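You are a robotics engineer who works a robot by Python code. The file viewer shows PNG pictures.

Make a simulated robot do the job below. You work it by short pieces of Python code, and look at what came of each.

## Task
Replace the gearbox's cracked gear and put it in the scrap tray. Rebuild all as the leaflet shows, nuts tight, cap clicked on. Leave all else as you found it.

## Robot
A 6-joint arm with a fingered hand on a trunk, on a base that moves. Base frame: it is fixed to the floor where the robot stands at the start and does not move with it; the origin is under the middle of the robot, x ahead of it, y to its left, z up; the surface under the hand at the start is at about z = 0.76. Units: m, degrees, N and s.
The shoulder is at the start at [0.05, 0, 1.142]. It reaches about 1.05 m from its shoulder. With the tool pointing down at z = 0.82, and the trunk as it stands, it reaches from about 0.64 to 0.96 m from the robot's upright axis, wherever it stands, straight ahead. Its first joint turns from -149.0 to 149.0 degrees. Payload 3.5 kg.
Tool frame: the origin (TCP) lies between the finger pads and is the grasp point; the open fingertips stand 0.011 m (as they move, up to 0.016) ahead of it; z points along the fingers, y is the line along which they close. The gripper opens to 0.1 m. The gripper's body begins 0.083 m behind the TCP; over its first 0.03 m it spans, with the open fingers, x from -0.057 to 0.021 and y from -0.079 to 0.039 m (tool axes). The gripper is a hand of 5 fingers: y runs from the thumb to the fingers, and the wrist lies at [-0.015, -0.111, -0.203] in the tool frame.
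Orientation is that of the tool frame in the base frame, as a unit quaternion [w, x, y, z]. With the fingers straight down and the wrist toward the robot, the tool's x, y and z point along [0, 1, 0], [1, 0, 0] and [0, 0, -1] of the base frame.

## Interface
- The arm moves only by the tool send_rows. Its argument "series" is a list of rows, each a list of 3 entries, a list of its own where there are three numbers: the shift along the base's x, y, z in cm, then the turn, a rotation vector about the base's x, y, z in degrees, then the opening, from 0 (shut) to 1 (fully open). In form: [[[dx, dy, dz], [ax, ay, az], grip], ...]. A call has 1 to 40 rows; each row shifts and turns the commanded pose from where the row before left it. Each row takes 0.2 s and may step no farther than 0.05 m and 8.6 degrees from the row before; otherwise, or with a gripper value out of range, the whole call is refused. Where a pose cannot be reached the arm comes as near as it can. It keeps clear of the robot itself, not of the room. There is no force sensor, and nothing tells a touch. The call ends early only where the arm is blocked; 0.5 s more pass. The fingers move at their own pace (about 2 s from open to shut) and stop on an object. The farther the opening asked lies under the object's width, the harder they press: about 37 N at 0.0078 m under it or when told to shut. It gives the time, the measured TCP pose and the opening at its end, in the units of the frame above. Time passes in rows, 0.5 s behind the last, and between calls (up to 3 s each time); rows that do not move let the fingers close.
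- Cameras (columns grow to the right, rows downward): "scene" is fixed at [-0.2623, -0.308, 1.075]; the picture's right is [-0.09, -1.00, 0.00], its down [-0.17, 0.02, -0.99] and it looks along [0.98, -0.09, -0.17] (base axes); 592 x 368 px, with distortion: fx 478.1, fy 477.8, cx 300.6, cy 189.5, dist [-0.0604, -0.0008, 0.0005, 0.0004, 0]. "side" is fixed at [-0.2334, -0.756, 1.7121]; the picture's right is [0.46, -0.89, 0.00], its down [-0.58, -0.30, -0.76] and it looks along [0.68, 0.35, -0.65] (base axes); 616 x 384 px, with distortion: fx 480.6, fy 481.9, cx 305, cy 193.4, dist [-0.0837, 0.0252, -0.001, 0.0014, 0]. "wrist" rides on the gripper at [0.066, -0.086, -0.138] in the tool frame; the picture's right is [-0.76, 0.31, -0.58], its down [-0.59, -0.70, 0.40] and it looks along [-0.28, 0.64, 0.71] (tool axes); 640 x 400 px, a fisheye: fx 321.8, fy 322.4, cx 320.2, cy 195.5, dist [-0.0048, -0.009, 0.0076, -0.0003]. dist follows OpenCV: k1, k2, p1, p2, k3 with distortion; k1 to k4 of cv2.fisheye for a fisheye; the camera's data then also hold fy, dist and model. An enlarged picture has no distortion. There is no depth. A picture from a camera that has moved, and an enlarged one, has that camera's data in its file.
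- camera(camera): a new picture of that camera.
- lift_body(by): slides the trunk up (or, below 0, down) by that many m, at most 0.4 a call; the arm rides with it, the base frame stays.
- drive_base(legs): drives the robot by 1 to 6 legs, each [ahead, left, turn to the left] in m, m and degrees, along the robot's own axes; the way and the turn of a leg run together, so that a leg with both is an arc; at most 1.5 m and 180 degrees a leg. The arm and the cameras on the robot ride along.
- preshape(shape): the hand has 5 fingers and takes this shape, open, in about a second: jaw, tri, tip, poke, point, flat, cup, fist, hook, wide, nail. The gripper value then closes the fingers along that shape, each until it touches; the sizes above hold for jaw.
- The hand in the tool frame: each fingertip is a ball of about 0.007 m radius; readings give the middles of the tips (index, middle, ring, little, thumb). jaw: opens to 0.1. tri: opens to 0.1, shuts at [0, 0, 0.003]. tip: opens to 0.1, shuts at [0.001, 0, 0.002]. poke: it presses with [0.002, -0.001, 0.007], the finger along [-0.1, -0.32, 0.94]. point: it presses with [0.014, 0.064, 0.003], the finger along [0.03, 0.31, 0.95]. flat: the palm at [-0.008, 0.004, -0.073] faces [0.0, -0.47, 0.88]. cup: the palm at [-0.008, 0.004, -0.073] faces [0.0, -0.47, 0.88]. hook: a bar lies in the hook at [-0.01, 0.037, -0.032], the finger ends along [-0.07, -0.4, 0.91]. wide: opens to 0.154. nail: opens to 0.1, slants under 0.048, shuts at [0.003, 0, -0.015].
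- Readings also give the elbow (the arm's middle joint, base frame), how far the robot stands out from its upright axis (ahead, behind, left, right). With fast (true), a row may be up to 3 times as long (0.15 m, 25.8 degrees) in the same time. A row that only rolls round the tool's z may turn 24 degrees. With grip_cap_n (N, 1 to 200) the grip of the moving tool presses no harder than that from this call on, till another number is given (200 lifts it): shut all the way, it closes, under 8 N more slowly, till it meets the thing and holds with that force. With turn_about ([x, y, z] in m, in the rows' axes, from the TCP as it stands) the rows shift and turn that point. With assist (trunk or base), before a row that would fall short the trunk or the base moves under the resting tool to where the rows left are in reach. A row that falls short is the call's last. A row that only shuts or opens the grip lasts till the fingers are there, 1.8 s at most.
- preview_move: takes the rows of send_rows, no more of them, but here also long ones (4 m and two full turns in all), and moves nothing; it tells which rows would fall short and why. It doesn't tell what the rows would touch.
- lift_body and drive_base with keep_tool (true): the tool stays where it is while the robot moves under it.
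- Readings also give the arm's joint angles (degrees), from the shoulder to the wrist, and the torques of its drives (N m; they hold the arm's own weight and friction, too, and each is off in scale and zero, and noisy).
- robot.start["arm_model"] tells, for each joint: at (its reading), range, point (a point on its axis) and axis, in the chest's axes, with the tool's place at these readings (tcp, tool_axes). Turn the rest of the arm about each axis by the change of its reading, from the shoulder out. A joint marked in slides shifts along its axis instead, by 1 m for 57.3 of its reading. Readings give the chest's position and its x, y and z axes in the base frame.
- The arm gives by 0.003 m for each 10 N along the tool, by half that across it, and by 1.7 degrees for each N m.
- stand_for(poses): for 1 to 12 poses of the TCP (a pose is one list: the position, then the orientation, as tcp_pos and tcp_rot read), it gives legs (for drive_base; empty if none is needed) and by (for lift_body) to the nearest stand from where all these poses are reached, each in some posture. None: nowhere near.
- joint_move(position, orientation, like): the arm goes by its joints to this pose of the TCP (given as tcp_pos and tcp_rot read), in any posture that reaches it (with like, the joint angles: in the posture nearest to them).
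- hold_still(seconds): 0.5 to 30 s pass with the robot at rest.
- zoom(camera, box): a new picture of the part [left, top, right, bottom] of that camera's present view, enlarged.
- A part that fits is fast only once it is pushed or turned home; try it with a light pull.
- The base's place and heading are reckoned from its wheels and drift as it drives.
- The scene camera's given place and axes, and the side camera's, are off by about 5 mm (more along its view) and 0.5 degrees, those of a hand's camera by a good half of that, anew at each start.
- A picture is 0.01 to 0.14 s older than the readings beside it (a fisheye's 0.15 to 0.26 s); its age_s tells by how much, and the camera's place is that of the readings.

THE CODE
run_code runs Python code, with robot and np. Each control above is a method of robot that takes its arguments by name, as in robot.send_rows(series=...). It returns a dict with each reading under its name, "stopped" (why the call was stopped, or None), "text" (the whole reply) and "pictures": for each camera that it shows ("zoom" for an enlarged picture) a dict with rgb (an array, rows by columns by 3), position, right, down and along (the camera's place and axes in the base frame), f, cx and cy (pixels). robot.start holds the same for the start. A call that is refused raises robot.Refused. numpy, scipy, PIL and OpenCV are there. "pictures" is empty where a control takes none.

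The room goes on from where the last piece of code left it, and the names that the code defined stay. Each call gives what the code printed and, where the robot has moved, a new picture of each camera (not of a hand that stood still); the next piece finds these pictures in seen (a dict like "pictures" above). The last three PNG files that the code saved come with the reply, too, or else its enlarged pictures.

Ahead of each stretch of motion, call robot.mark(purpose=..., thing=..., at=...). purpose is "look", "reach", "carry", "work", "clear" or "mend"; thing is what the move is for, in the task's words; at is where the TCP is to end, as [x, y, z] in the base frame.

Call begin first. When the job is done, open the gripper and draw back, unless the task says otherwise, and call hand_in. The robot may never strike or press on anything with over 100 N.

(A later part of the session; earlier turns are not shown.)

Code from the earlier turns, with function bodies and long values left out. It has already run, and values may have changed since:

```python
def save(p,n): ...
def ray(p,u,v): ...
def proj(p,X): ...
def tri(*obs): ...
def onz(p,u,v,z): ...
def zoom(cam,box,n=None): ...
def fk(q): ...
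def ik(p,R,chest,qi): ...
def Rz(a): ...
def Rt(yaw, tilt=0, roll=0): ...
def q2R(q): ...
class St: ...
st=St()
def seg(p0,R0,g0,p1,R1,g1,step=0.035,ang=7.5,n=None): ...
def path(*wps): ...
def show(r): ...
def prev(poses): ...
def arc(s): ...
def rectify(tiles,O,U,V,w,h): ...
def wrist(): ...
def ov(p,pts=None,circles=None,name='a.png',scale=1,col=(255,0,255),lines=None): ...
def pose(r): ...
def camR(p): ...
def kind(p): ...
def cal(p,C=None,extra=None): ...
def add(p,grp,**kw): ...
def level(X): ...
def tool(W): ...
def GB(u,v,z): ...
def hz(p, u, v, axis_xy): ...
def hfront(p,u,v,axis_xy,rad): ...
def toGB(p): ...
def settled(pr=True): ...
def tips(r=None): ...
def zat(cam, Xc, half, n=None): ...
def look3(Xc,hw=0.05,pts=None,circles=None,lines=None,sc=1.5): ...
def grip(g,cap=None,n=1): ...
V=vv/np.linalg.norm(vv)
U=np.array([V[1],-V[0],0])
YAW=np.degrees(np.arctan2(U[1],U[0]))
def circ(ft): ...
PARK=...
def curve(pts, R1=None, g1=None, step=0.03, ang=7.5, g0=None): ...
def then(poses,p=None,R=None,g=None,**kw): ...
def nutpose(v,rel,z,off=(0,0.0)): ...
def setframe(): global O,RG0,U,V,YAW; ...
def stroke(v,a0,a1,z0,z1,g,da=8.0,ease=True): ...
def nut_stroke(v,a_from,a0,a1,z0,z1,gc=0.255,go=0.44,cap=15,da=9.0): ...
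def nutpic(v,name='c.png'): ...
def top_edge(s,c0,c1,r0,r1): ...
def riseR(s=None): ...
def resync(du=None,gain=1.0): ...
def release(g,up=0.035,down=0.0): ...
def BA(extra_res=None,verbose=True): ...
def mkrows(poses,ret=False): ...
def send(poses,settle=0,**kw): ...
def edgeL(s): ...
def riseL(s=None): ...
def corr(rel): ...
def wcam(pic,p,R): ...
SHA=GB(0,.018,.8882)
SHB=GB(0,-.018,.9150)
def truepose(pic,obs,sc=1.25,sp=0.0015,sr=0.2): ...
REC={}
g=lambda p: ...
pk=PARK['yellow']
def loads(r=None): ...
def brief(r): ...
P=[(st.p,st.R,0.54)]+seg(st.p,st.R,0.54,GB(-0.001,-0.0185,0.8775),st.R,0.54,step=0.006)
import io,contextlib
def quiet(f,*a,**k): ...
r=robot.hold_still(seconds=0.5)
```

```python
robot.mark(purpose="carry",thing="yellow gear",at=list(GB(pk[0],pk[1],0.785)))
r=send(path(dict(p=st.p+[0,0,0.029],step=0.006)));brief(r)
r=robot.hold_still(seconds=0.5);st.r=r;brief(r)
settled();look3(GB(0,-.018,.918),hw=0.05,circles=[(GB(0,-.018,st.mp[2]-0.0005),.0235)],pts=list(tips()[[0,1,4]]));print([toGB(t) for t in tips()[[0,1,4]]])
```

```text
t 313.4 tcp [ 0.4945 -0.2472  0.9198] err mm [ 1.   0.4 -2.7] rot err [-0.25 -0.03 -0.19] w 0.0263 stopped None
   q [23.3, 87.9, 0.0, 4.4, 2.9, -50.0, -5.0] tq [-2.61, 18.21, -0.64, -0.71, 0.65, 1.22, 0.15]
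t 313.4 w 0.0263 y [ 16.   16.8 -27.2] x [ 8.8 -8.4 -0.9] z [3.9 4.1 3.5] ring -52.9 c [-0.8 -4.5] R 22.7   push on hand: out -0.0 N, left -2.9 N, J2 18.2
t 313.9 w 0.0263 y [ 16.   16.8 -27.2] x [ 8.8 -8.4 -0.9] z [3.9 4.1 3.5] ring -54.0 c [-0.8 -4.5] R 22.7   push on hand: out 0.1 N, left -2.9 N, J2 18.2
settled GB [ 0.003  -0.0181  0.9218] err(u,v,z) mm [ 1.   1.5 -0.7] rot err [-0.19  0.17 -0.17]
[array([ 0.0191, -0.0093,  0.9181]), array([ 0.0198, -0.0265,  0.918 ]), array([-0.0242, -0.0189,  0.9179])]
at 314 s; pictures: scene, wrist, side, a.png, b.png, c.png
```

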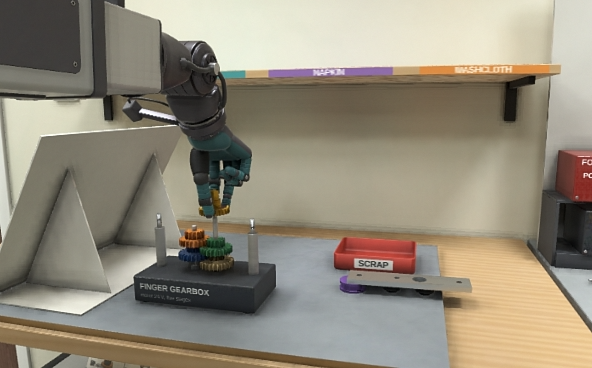

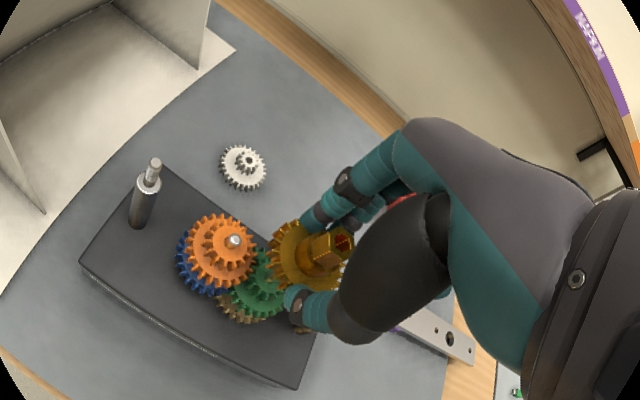

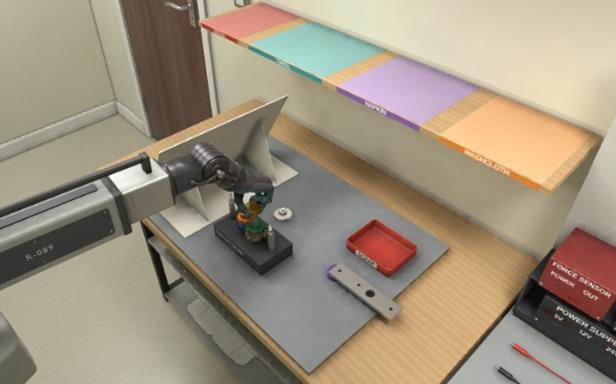

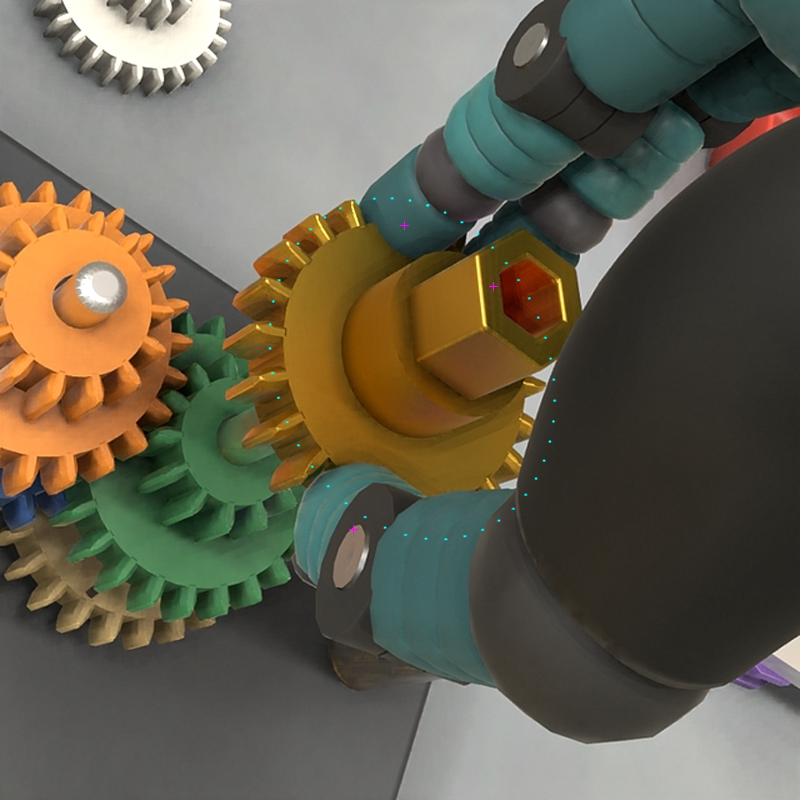

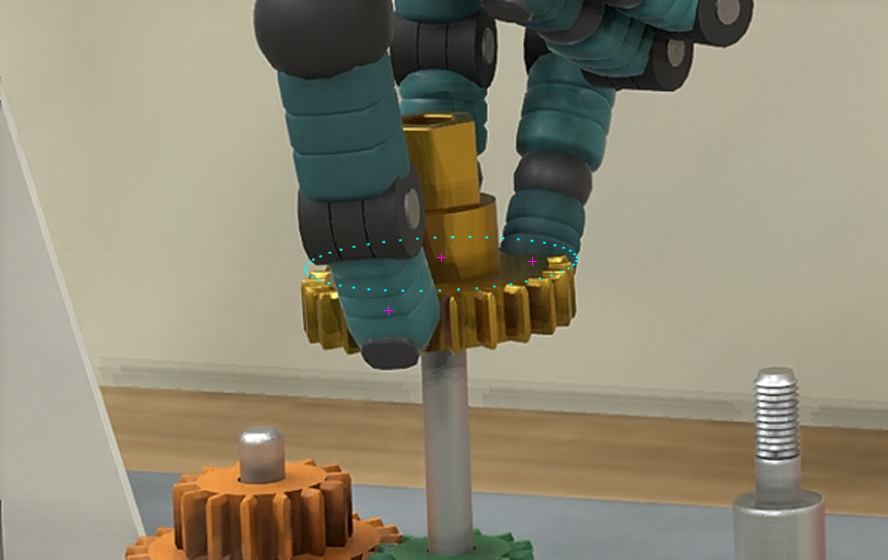

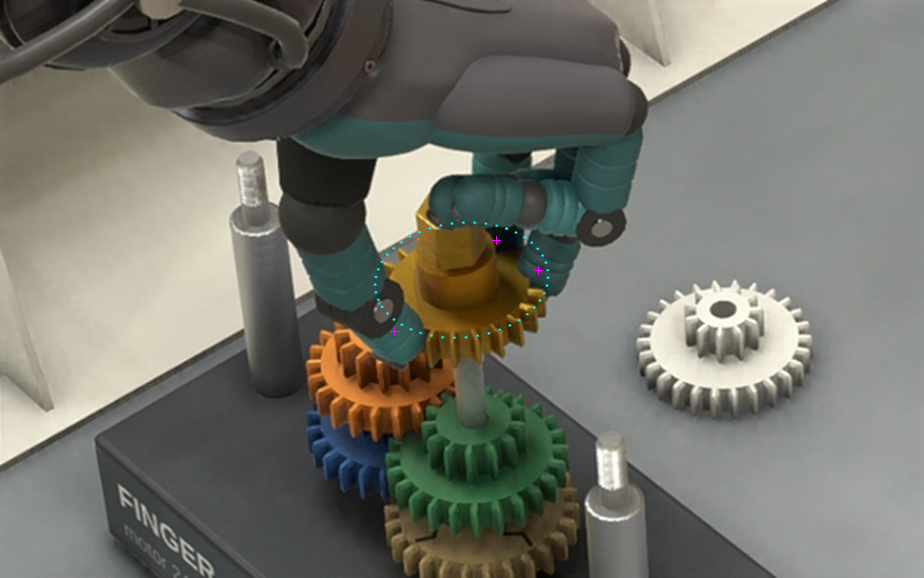

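```python
r=send(path(dict(p=st.p+[0,0,0.004]-0.0007*V,step=0.004),dict(p=st.p+[0,0,0.016]-0.0007*V,step=0.004)));brief(r)
zoom('scene',[160,170,258,231],'a.png');None
```

```text
t 315.4 tcp [ 0.4946 -0.2473  0.939 ] err mm [1.3 1.  0.5] rot err [-0.25 -0.03 -0.19] w 0.0263 stopped None
   q [23.4, 89.7, 0.0, 4.4, 2.9, -51.8, -5.0] tq [-0.78, 17.46, -0.67, 0.21, 0.14, 1.2, 0.04]
t 315.4 w 0.0263 y [ 16.4  16.8 -27.3] x [ 9.6 -8.4 -0.3] z [4.5 4.1 2.6] ring -52.2 c [ 0.1 -4.4] R 22.9   push on hand: out -0.2 N, left -0.2 N, J2 17.5
at 315 s; pictures: scene, wrist, side, a.png
```

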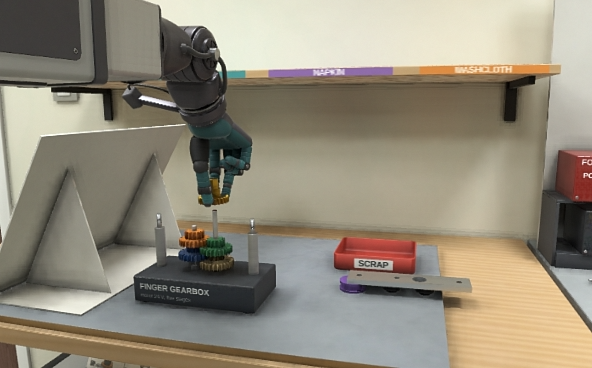

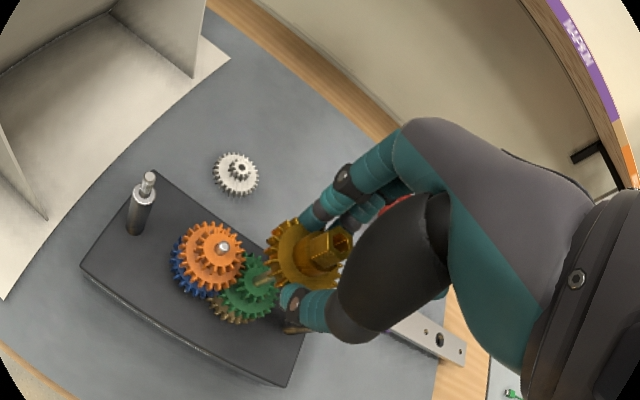

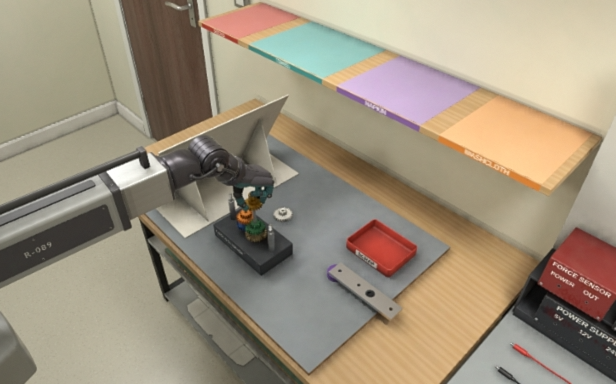

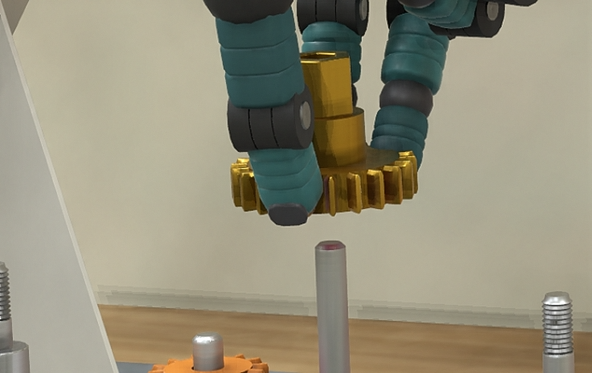

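```python
PARK.update(yellow=(-0.005,-0.31),orange=(-0.005,-0.24),green=(-0.005,-0.17),blue=(-0.09,-0.205))
pk=PARK['yellow']
robot.mark(purpose="carry",thing="yellow gear",at=list(GB(pk[0]+0.004,pk[1],0.785)))
P=curve([GB(0,-0.10,0.955),GB(pk[0]+0.004,pk[1]+0.01,0.92),GB(pk[0]+0.004,pk[1],0.85),GB(pk[0]+0.004,pk[1],0.797)],step=0.028)
P=then(P,p=GB(pk[0]+0.004,pk[1],0.7852),step=0.003)
r=send(P);brief(r)
zat('scene',GB(pk[0],pk[1],.79),0.07,'a.png');None
```

```text
t 320.0 tcp [ 0.3953 -0.521   0.7844] err mm [ 1.3 -0.5 -0.8] rot err [-0.25 -0.03 -0.19] w 0.0263 stopped None
   q [50.1, 76.4, 0.0, 10.5, 26.0, -45.5, -43.9] tq [-1.64, 17.37, -0.73, -5.36, 0.33, 0.75, 0.1]
t 320.0 w 0.0263 y [ 16.4  16.8 -27.3] x [ 9.6 -8.4 -0.3] z [4.5 4.1 2.6] ring -53.7 c [ 0.1 -4.4] R 22.9   push on hand: out -0.0 N, left -1.5 N, J2 17.4
at 320 s; pictures: scene, wrist, side, a.png
```

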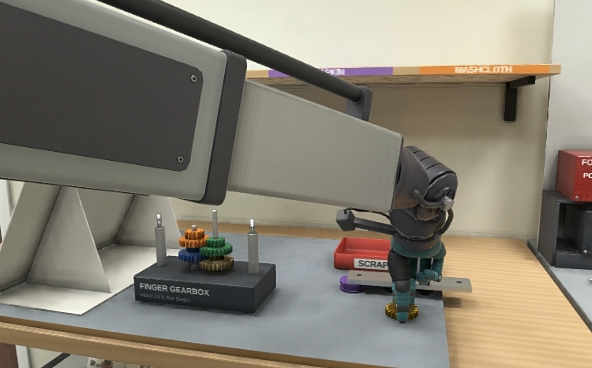

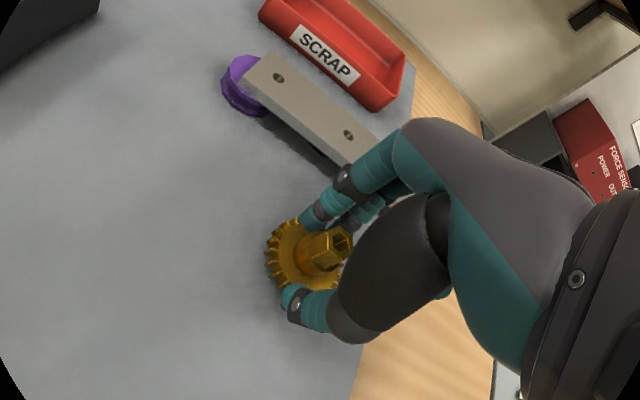

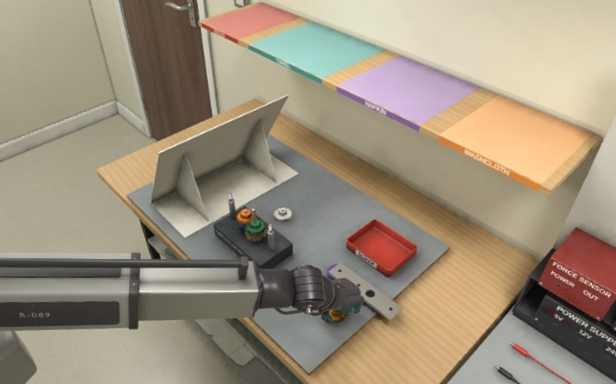

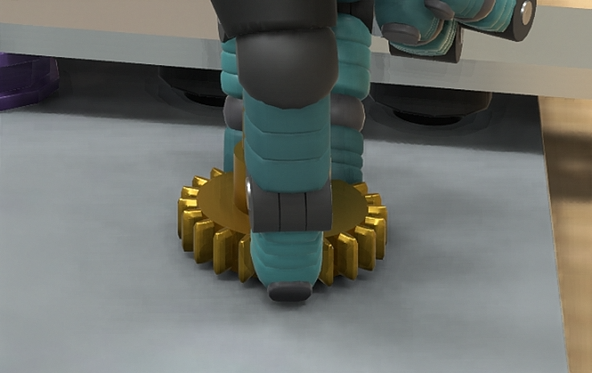

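```python
robot.mark(purpose="clear",thing="yellow gear",at=list(st.p+[0,0,0.05]))
r=release(0.62,up=0.05)
resync([0.0012,0.0,-0.0005])
robot.mark(purpose="reach",thing="orange gear",at=list(GB(0.002,0.02,0.867)))
RJ=Rt(YAW,tilt=0.5)
P=curve([GB(pk[0],pk[1]+0.02,0.92),GB(0.0,-0.07,0.975),GB(0.001,0.02,0.95)],R1=RJ,g1=1.0)
r=send(P)
r=robot.preshape(shape='jaw');st.r=r;st.g=1.0;show(r);print(r['fingertips'])
r=send(path(dict(p=GB(0.001,0.02,0.89),g=0.6,step=0.010)));print(r['fingertips'])
r=robot.hold_still(seconds=0.5);st.r=r;show(r);print(r['fingertips'])
settled();look3(GB(0,.018,.875),hw=0.055,circles=[(GB(0,.018,.8677),.0245)],pts=list(tips())+[SHA,SHB]);print([toGB(t) for t in tips()])
```

```text
t 322.7 tcp [ 0.3969 -0.5186  0.8348] err mm [ 2.9  1.9 -0.4] rot err [-0.25 -0.03 -0.19] w 0.0643 stopped None
   q [50.1, 80.6, 0.0, 9.9, 24.3, -49.3, -41.5] tq [-0.33, 19.8, -0.6, -4.25, 0.42, 0.71, 0.01]
resync mm [ 1.1 -0.4 -0.5]
t 326.8 tcp [ 0.5074 -0.2091  0.9489] err mm [ 1.6  0.9 -1.1] rot err [-0.26 -0.11 -0.19] w 0.0996 stopped None
   q [19.2, 90.9, 0.0, 4.3, -0.6, -53.3, 0.4] tq [-0.86, 17.06, -0.61, 0.16, -0.05, 0.98, 0.06]
t 327.7 tcp [ 0.5079 -0.2089  0.949 ] err mm [ 2.1  1.1 -1. ] rot err [-0.23  0.05 -0.19] w 0.1 stopped None
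   q [19.1, 90.9, 0.0, 4.3, -0.6, -53.4, 0.4] tq [-0.78, 17.02, -0.51, 0.31, -0.01, 1.1, 0.02]
[[0.0056, 0.0542, 0.0003], [-0.0105, 0.0564, 0.0034], [-0.0287, 0.0532, 0.0016], [-0.0429, 0.0443, -0.0162], [-0.0004, -0.058, 0.0035]]
t 329.4 tcp [ 0.5056 -0.2084  0.8898] err mm [-0.2  1.6 -0.2] rot err [-0.23  0.05 -0.19] w 0.0675 stopped None
   q [19.2, 84.8, 0.0, 4.4, -0.6, -47.3, 0.4] tq [-0.91, 17.29, -0.7, -2.47, -0.02, 0.97, 0.09]
[[0.0062, 0.0373, 0.0045], [-0.0114, 0.0382, 0.0041], [-0.0262, 0.039, 0.0008], [-0.0428, 0.0406, -0.0146], [-0.0003, -0.0404, 0.0033]]
t 329.9 tcp [ 0.5057 -0.2084  0.89  ] err mm [-0.1  1.6  0. ] rot err [-0.23  0.05 -0.19] w 0.0632 stopped None
   q [19.2, 84.8, 0.0, 4.4, -0.6, -47.3, 0.4] tq [-0.67, 16.97, -0.6, -2.19, 0.02, 1.0, 0.05]
[[0.006, 0.0388, 0.0039], [-0.0106, 0.0372, 0.0041], [-0.0264, 0.037, 0.0005], [-0.0423, 0.0426, -0.0155], [0.0001, -0.0392, 0.0041]]
settled GB [0.001  0.0203 0.8898] err(u,v,z) mm [ 0.1  0.3 -0.2] rot err [-0.38  0.13 -0.19]
[array([0.0399, 0.0261, 0.8862]), array([0.0382, 0.0095, 0.8861]), array([ 0.0379, -0.0062,  0.8898]), array([ 0.0433, -0.022 ,  0.906 ]), array([-0.0381,  0.0205,  0.8854])]
at 330 s; pictures: scene, wrist, side, a.png, b.png, c.png
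```

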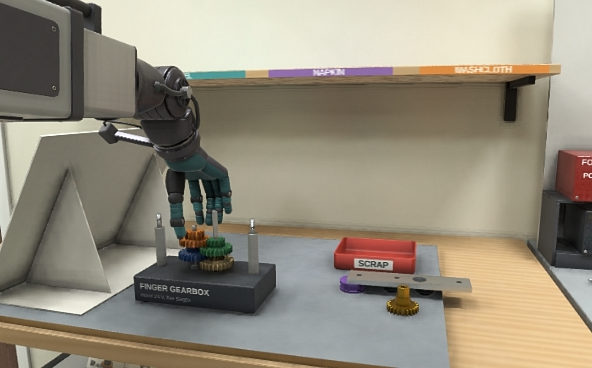

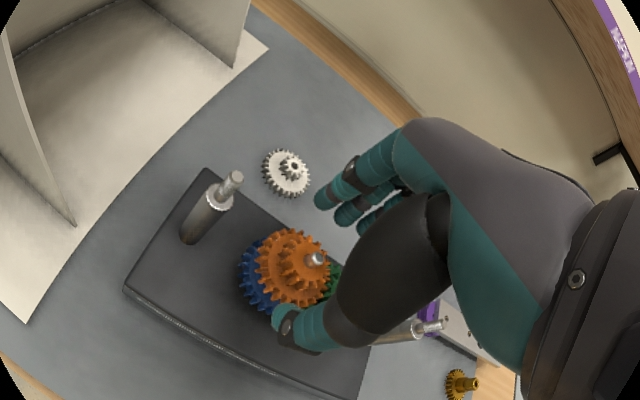

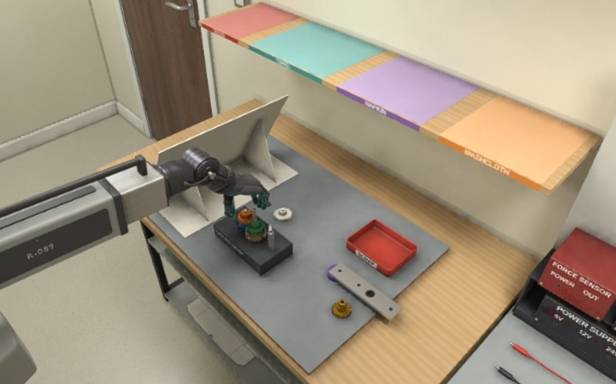

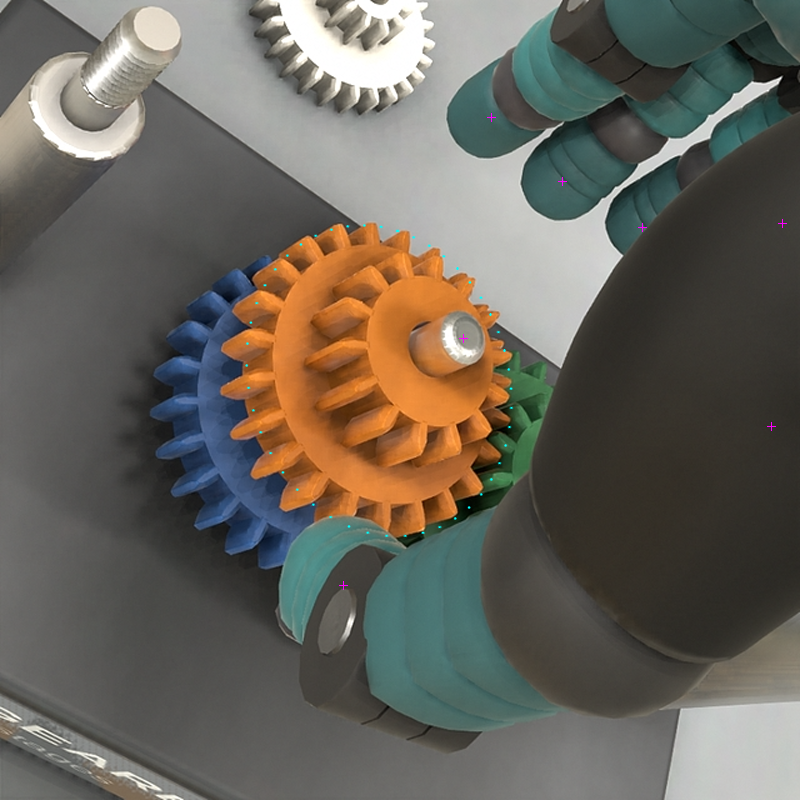

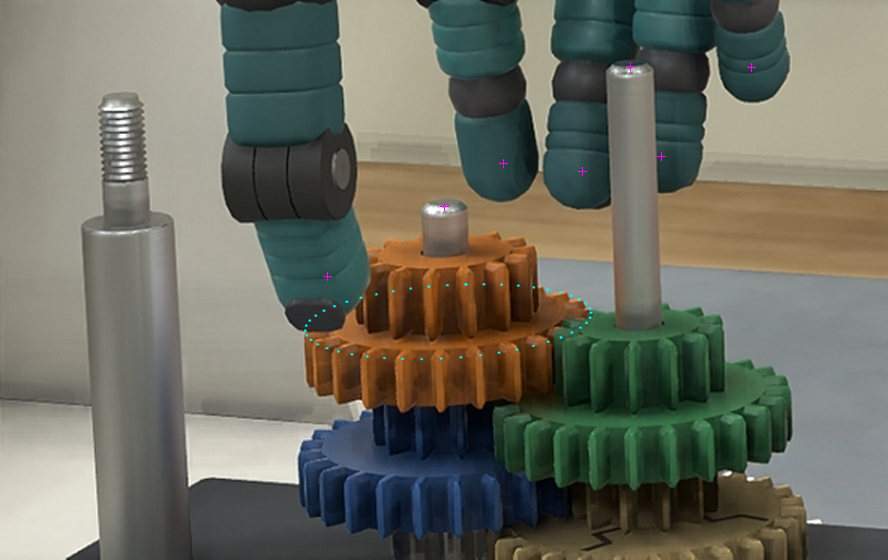

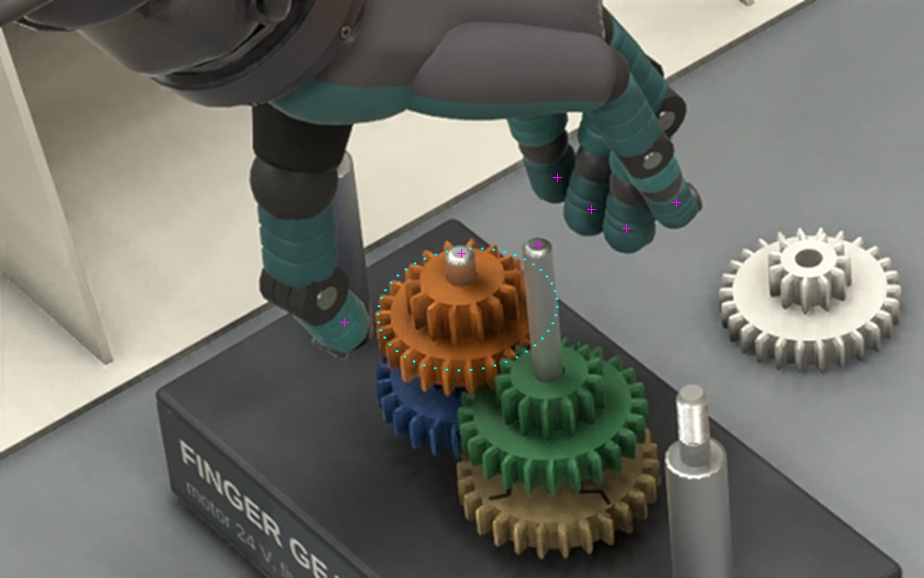

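```python
def brief(r):
    f=np.array(r['fingertips'])*1000;c,R=circ(r['fingertips'])
    print('t',r['t'],'w',r['width'],'y',f[:,1].round(1),'x',f[[0,1,4],0].round(1),'z',f[[0,1,2,4],2].round(1),'c',(c*1000).round(1),'R',round(R*1000,1),end='');loads(r)
def hold(s=0.5):
    r=robot.hold_still(seconds=s);st.r=r;return r
def outload(r):
    q=r['joint angles'];return np.interp(q[1],[76,78,82.7,85,87,89.5,91],[-6.2,-5.4,-3.35,-2.0,-1.15,-0.05,0.4])-r['joint torques'][3]
REC['orange_w']=zat('wrist',GB(0,.018,.865),0.04)
P=path(dict(p=GB(0.002,0.02,0.8668),step=0.008));P+=[(P[-1][0],P[-1][1],0.22)]
r=send(P,grip_cap_n=5);brief(r)
r=hold(1.0);brief(r)
settled();look3(GB(0,.018,.868),hw=0.055,circles=[(GB(0,.018,.8677),.0245)],pts=list(tips()));print([toGB(t) for t in tips()])
```

```text
t 332.0 tcp [ 0.5065 -0.2095  0.867 ] err mm [-0.3  0.8  0.2] rot err [-0.23  0.05 -0.19] w 0.0424 stopped None
   q [19.2, 82.4, 0.0, 4.6, -0.6, -44.9, 0.5] tq [-0.78, 16.59, -0.65, -3.73, -0.01, 1.07, 0.07]
t 332.0 w 0.0424 y [ 23.6  24.3  21.7  23.  -31.2] x [  5.6 -11.5   0. ] z [3.2 4.2 1.1 1.8] c [-4.1 -3.1] R 28.4   push on hand: out 0.2 N, left -0.2 N, J2 16.6
t 333.0 w 0.0356 y [ 22.8  22.7  16.4  16.6 -30. ] x [  6.7 -11.   -0.3] z [ 3.6  4.1 -0.1  3.4] c [-2.  -2.9] R 27.1   push on hand: out 1.5 N, left -0.8 N, J2 16.0
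settled GB [0.0017 0.0205 0.8668] err(u,v,z) mm [-0.4  0.5  0. ] rot err [-0.36  0.11 -0.24]
[array([0.0245, 0.0271, 0.8634]), array([0.0243, 0.0094, 0.863 ]), array([ 0.0179, -0.0066,  0.8672]), array([ 0.018 , -0.0233,  0.8782]), array([-0.0283,  0.0203,  0.8631])]
at 333 s; pictures: scene, wrist, side, a.png, b.png, c.png
```

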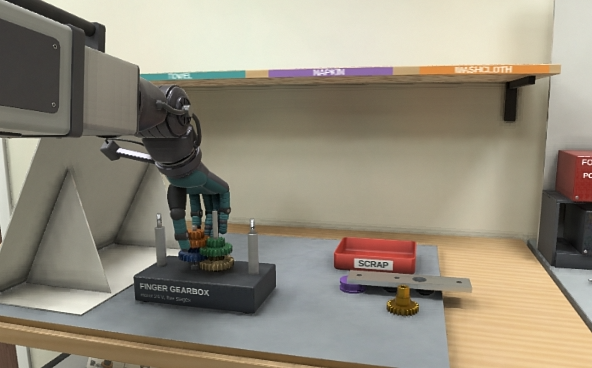

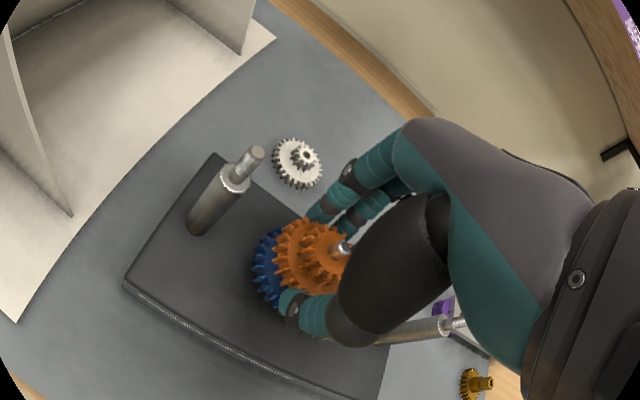

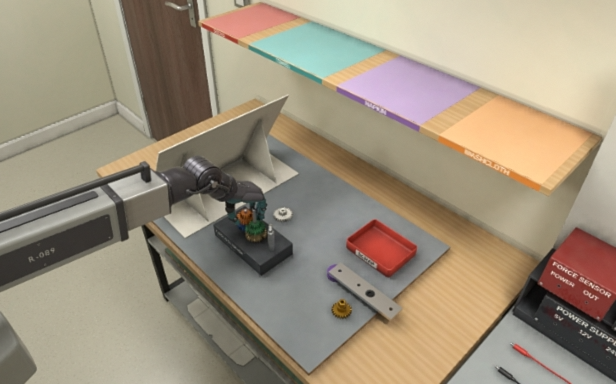

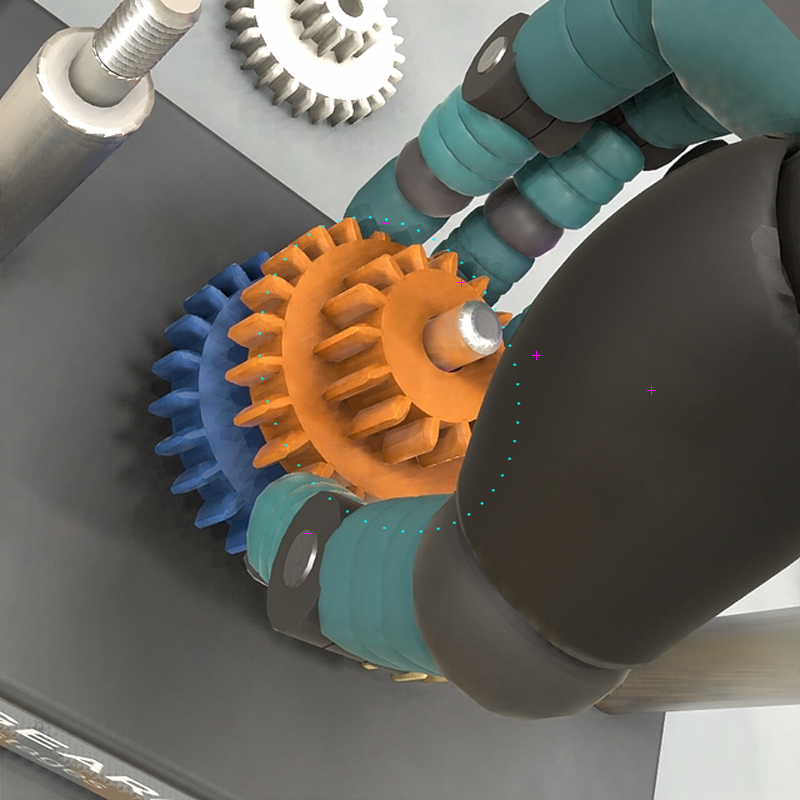

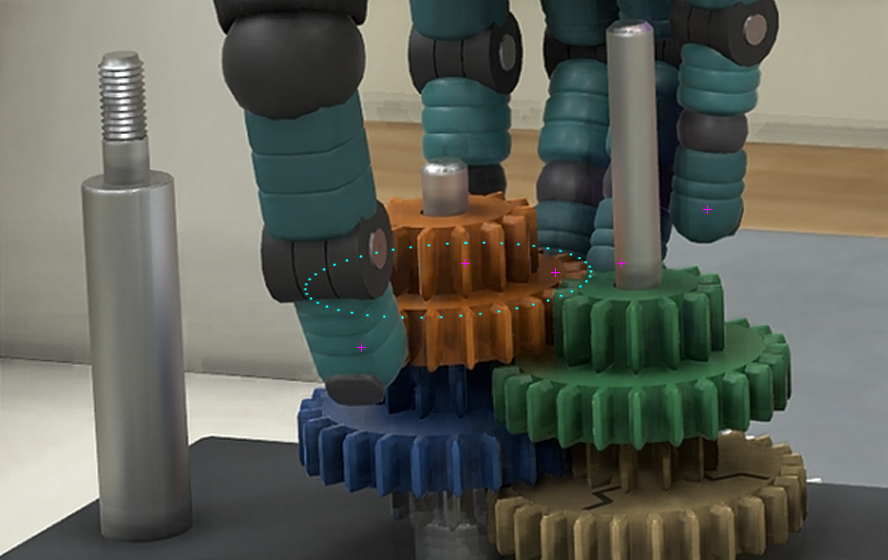

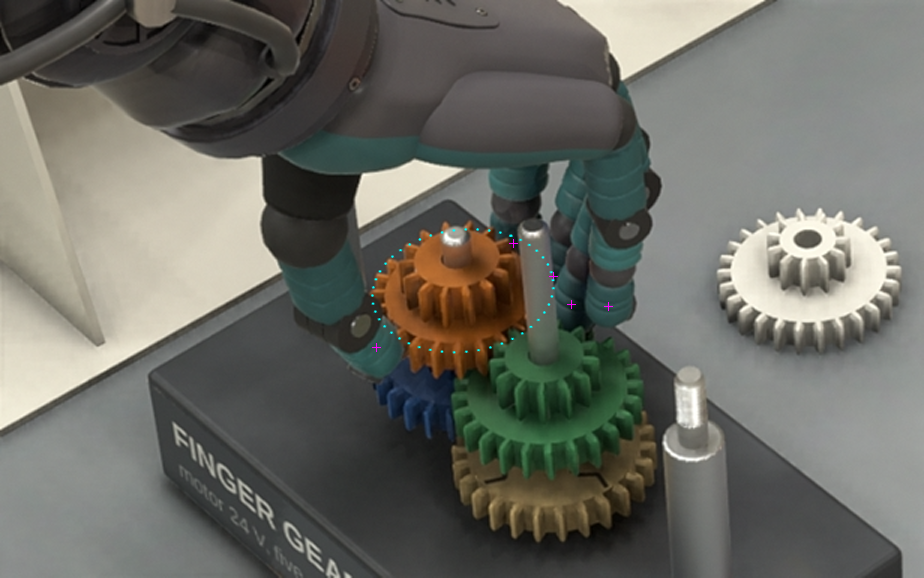

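```python
def balance(maxn=3,th=0.5):
    for k in range(maxn):
        if outload(st.r)<th: break
        r=quiet(send,[(st.p+0.0015*U,st.R,st.g)],settle=1);brief(r)
balance()
pk=PARK['orange']
robot.mark(purpose="carry",thing="orange gear",at=list(GB(pk[0],pk[1],0.785)))
r=send(path(dict(p=st.p+[0,0,0.016],step=0.008)));brief(r)
r=hold();brief(r)
settled();look3(GB(0,.018,.88),hw=0.055,circles=[(GB(0,.018,.8837),.0245)],pts=list(tips()))
```

```text
t 333.8 w 0.033 y [ 21.5  20.8  15.2  16.3 -30. ] x [  6.1 -10.7  -0.3] z [3.3 3.5 1.2 3.4] c [-1.3 -3.7] R 26.3   push on hand: out 0.0 N, left -1.2 N, J2 17.2
t 334.5 tcp [ 0.5086 -0.2101  0.8815] err mm [ 0.4  0.7 -1.3] rot err [-0.23  0.05 -0.19] w 0.0327 stopped None
   q [19.2, 84.0, 0.0, 4.6, -0.6, -46.5, 0.5] tq [-1.42, 17.33, -0.71, -1.76, 0.24, 1.17, 0.09]
t 334.5 w 0.0327 y [ 21.5  20.8  15.2  16.3 -30. ] x [  6.1 -10.7  -0.3] z [3.3 3.5 1.2 3.4] c [-1.3 -3.7] R 26.3   push on hand: out -0.8 N, left -1.1 N, J2 17.3
t 335.0 w 0.0327 y [ 21.5  20.8  15.2  16.3 -30. ] x [  6.1 -10.7  -0.3] z [3.3 3.5 1.2 3.4] c [-1.3 -3.7] R 26.3   push on hand: out -0.6 N, left -1.1 N, J2 17.4
settled GB [0.0035 0.0206 0.8818] err(u,v,z) mm [ 0.   0.5 -1. ] rot err [-0.34  0.2  -0.06]
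at 335 s; pictures: scene, wrist, side, a.png, b.png, c.png
```

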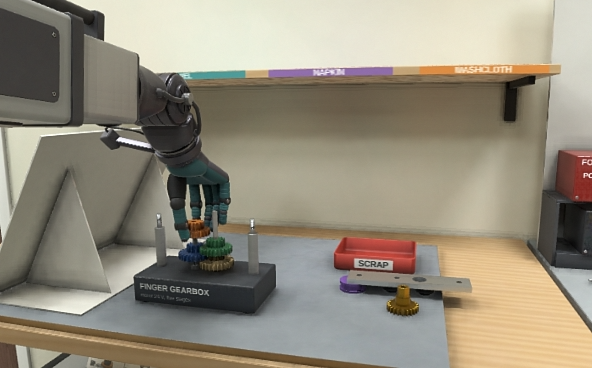

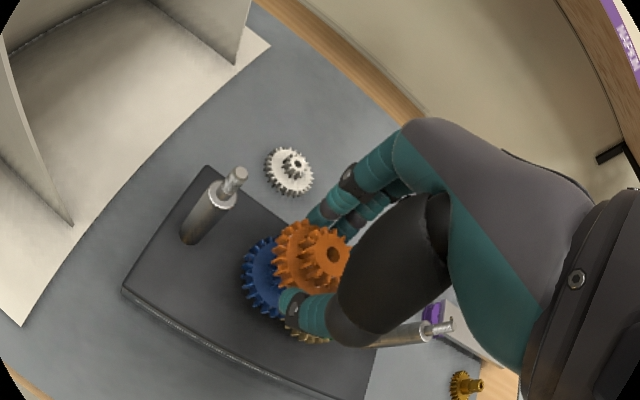

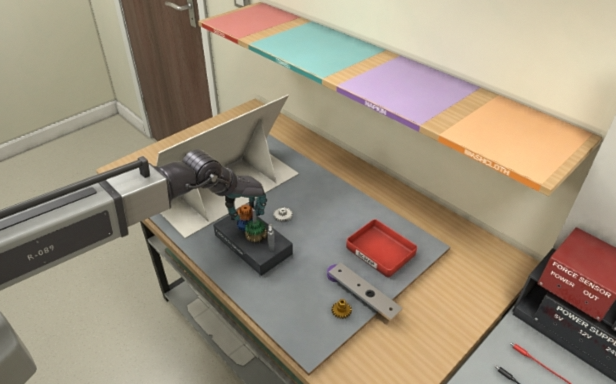

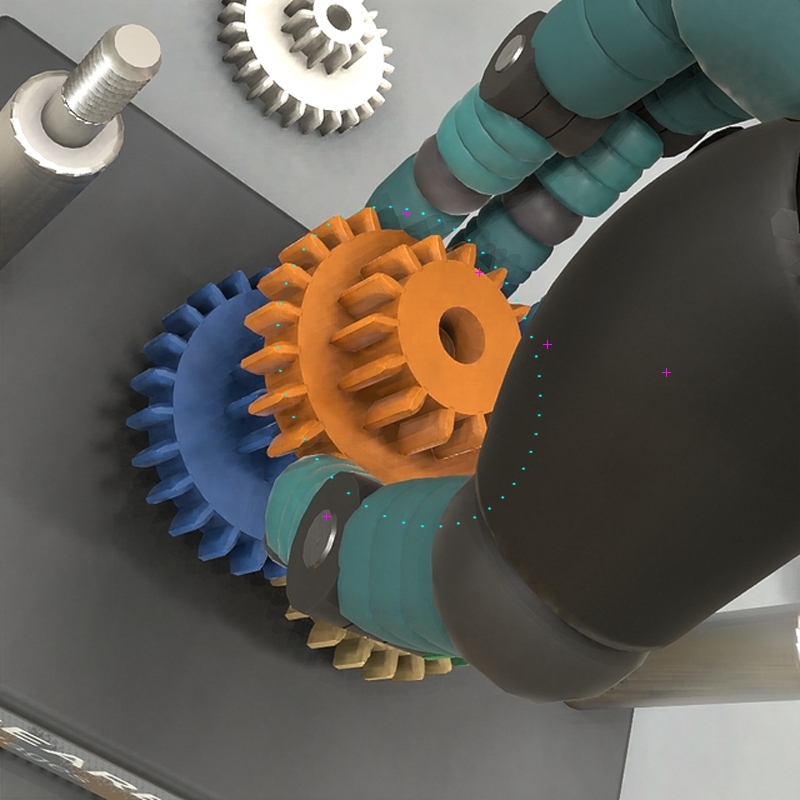

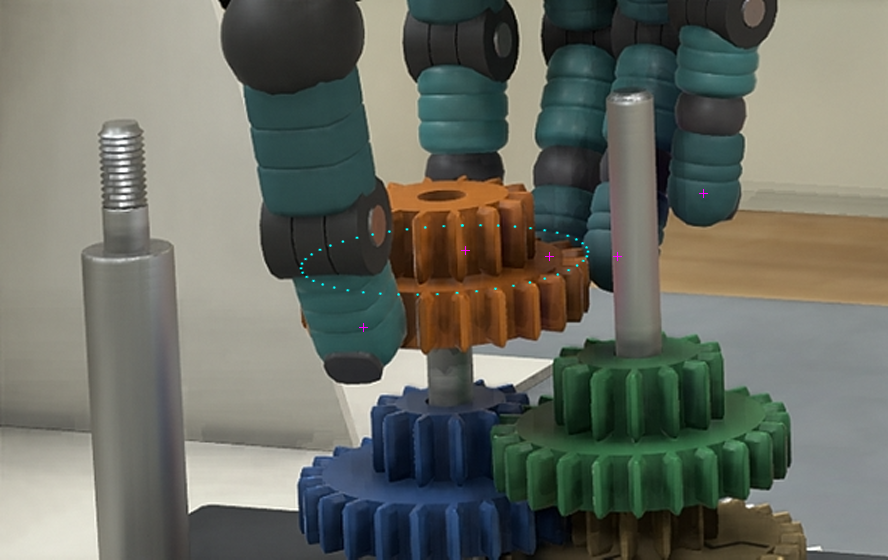

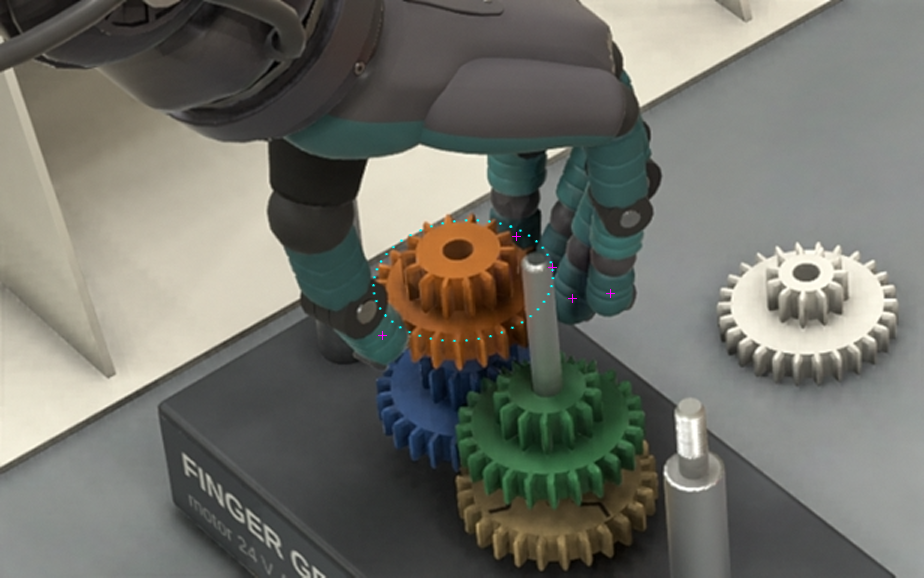

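```python
r=send(path(dict(p=st.p+[0,0,0.024],step=0.006),dict(p=st.p+[0,0,0.058],step=0.012)));brief(r)
assert r['width']>0.026
P=curve([GB(0.003,-0.06,0.955),GB(pk[0]+0.0035,pk[1]+0.01,0.93),GB(pk[0]+0.0035,pk[1]+0.002,0.85),GB(pk[0]+0.0035,pk[1]+0.002,0.796)],step=0.028)
P=then(P,p=GB(pk[0]+0.0035,pk[1]+0.002,0.7842),step=0.003)
r=send(P);brief(r)
zat('scene',GB(pk[0],pk[1],.79),0.07,'a.png');None
```

```text
t 336.8 tcp [ 0.5078 -0.2109  0.9404] err mm [-0.4 -0.1 -0.4] rot err [-0.23  0.05 -0.19] w 0.0318 stopped None
   q [19.2, 90.1, 0.0, 4.4, -0.6, -52.6, 0.4] tq [-0.5, 16.6, -0.66, -0.08, 0.06, 1.02, 0.02]
t 336.8 w 0.0318 y [ 20.3  20.6  14.6  14.5 -30. ] x [  6.5 -11.4  -0.3] z [4.4 3.5 1.3 3.4] c [-2.9 -4. ] R 26.1   push on hand: out 0.2 N, left 0.2 N, J2 16.6
t 341.6 tcp [ 0.4179 -0.4528  0.7847] err mm [ 0.3 -0.3  0.5] rot err [-0.23  0.05 -0.19] w 0.03 stopped None
   q [44.2, 75.7, 0.0, 8.6, 21.6, -42.8, -36.5] tq [-1.08, 16.63, -0.57, -6.43, 0.18, 0.5, 0.06]
t 341.6 w 0.03 y [ 20.3  22.4  14.2  14.5 -28.8] x [  6.5 -11.2   0.5] z [4.4 3.3 0.8 2.8] c [-5.3 -3.2] R 26.3   push on hand: out 1.0 N, left -0.6 N, J2 16.6
at 342 s; pictures: scene, wrist, side, a.png
```

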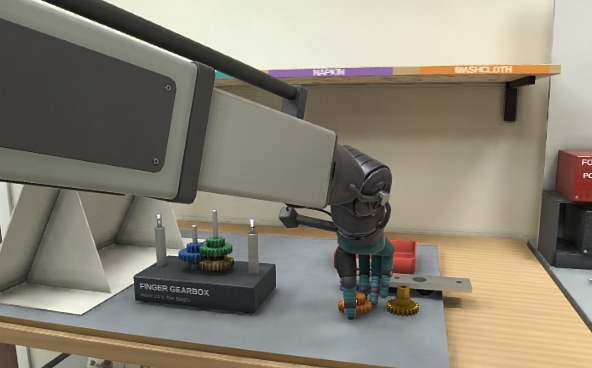

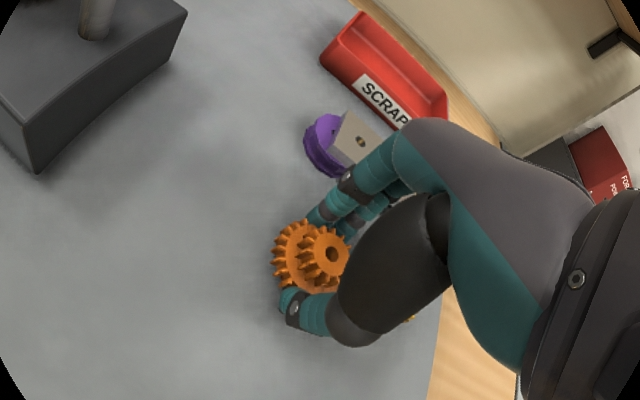

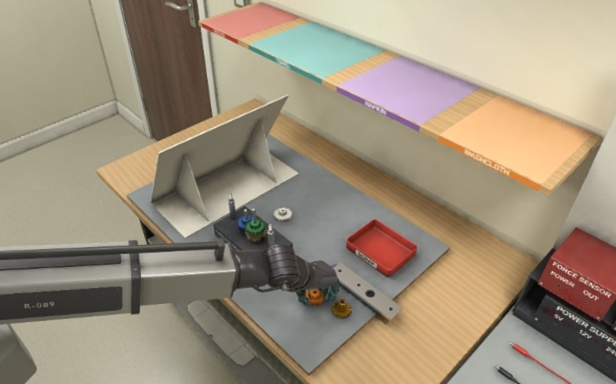

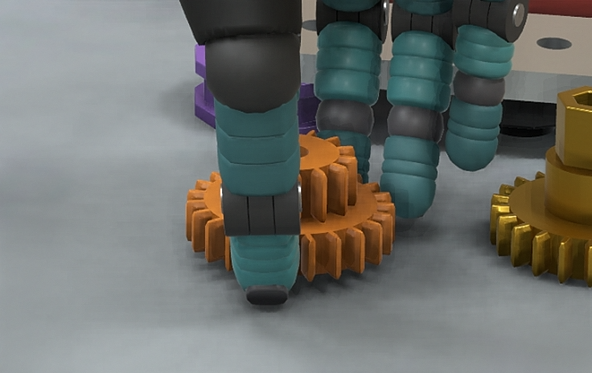

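```python
robot.mark(purpose="clear",thing="orange gear",at=list(st.p+[0,0,0.045]))
r=release(0.64,up=0.045)
robot.mark(purpose="reach",thing="green gear",at=list(GB(0.002,-0.016,0.856)))
P=curve([GB(pk[0],pk[1]+0.02,0.92),GB(0.0,-0.08,0.975),GB(0.002,-0.016,0.96),GB(0.002,-0.016,0.885)])
r=send(P);r=hold()
settled();look3(GB(0,-.018,.865),hw=0.055,circles=[(GB(0,-.018,.8567),.0256)],pts=list(tips())+[SHA,SHB])
REC['green_w']=zat('wrist',GB(0,0,.855),0.05)
```

```text
t 344.1 tcp [ 0.4178 -0.4524  0.8299] err mm [0.2 0.1 0.7] rot err [-0.23  0.05 -0.19] w 0.0634 stopped None
   q [44.2, 79.7, 0.0, 8.0, 20.1, -46.5, -34.4] tq [-0.92, 18.1, -0.72, -4.43, 0.4, 0.81, 0.05]
t 347.7 tcp [ 0.4956 -0.2438  0.8848] err mm [ 0.8  0.5 -0.2] rot err [-0.23  0.05 -0.19] w 0.0634 stopped None
   q [22.9, 84.3, 0.0, 4.6, 2.5, -46.9, -4.6] tq [-0.91, 17.27, -0.52, -2.98, 0.0, 1.02, 0.09]
settled GB [ 0.0028 -0.0158  0.8838] err(u,v,z) mm [ 0.8  0.3 -1.2] rot err [-0.32  0.13 -0.1 ]
at 348 s; pictures: scene, wrist, side, a.png, b.png, c.png
```

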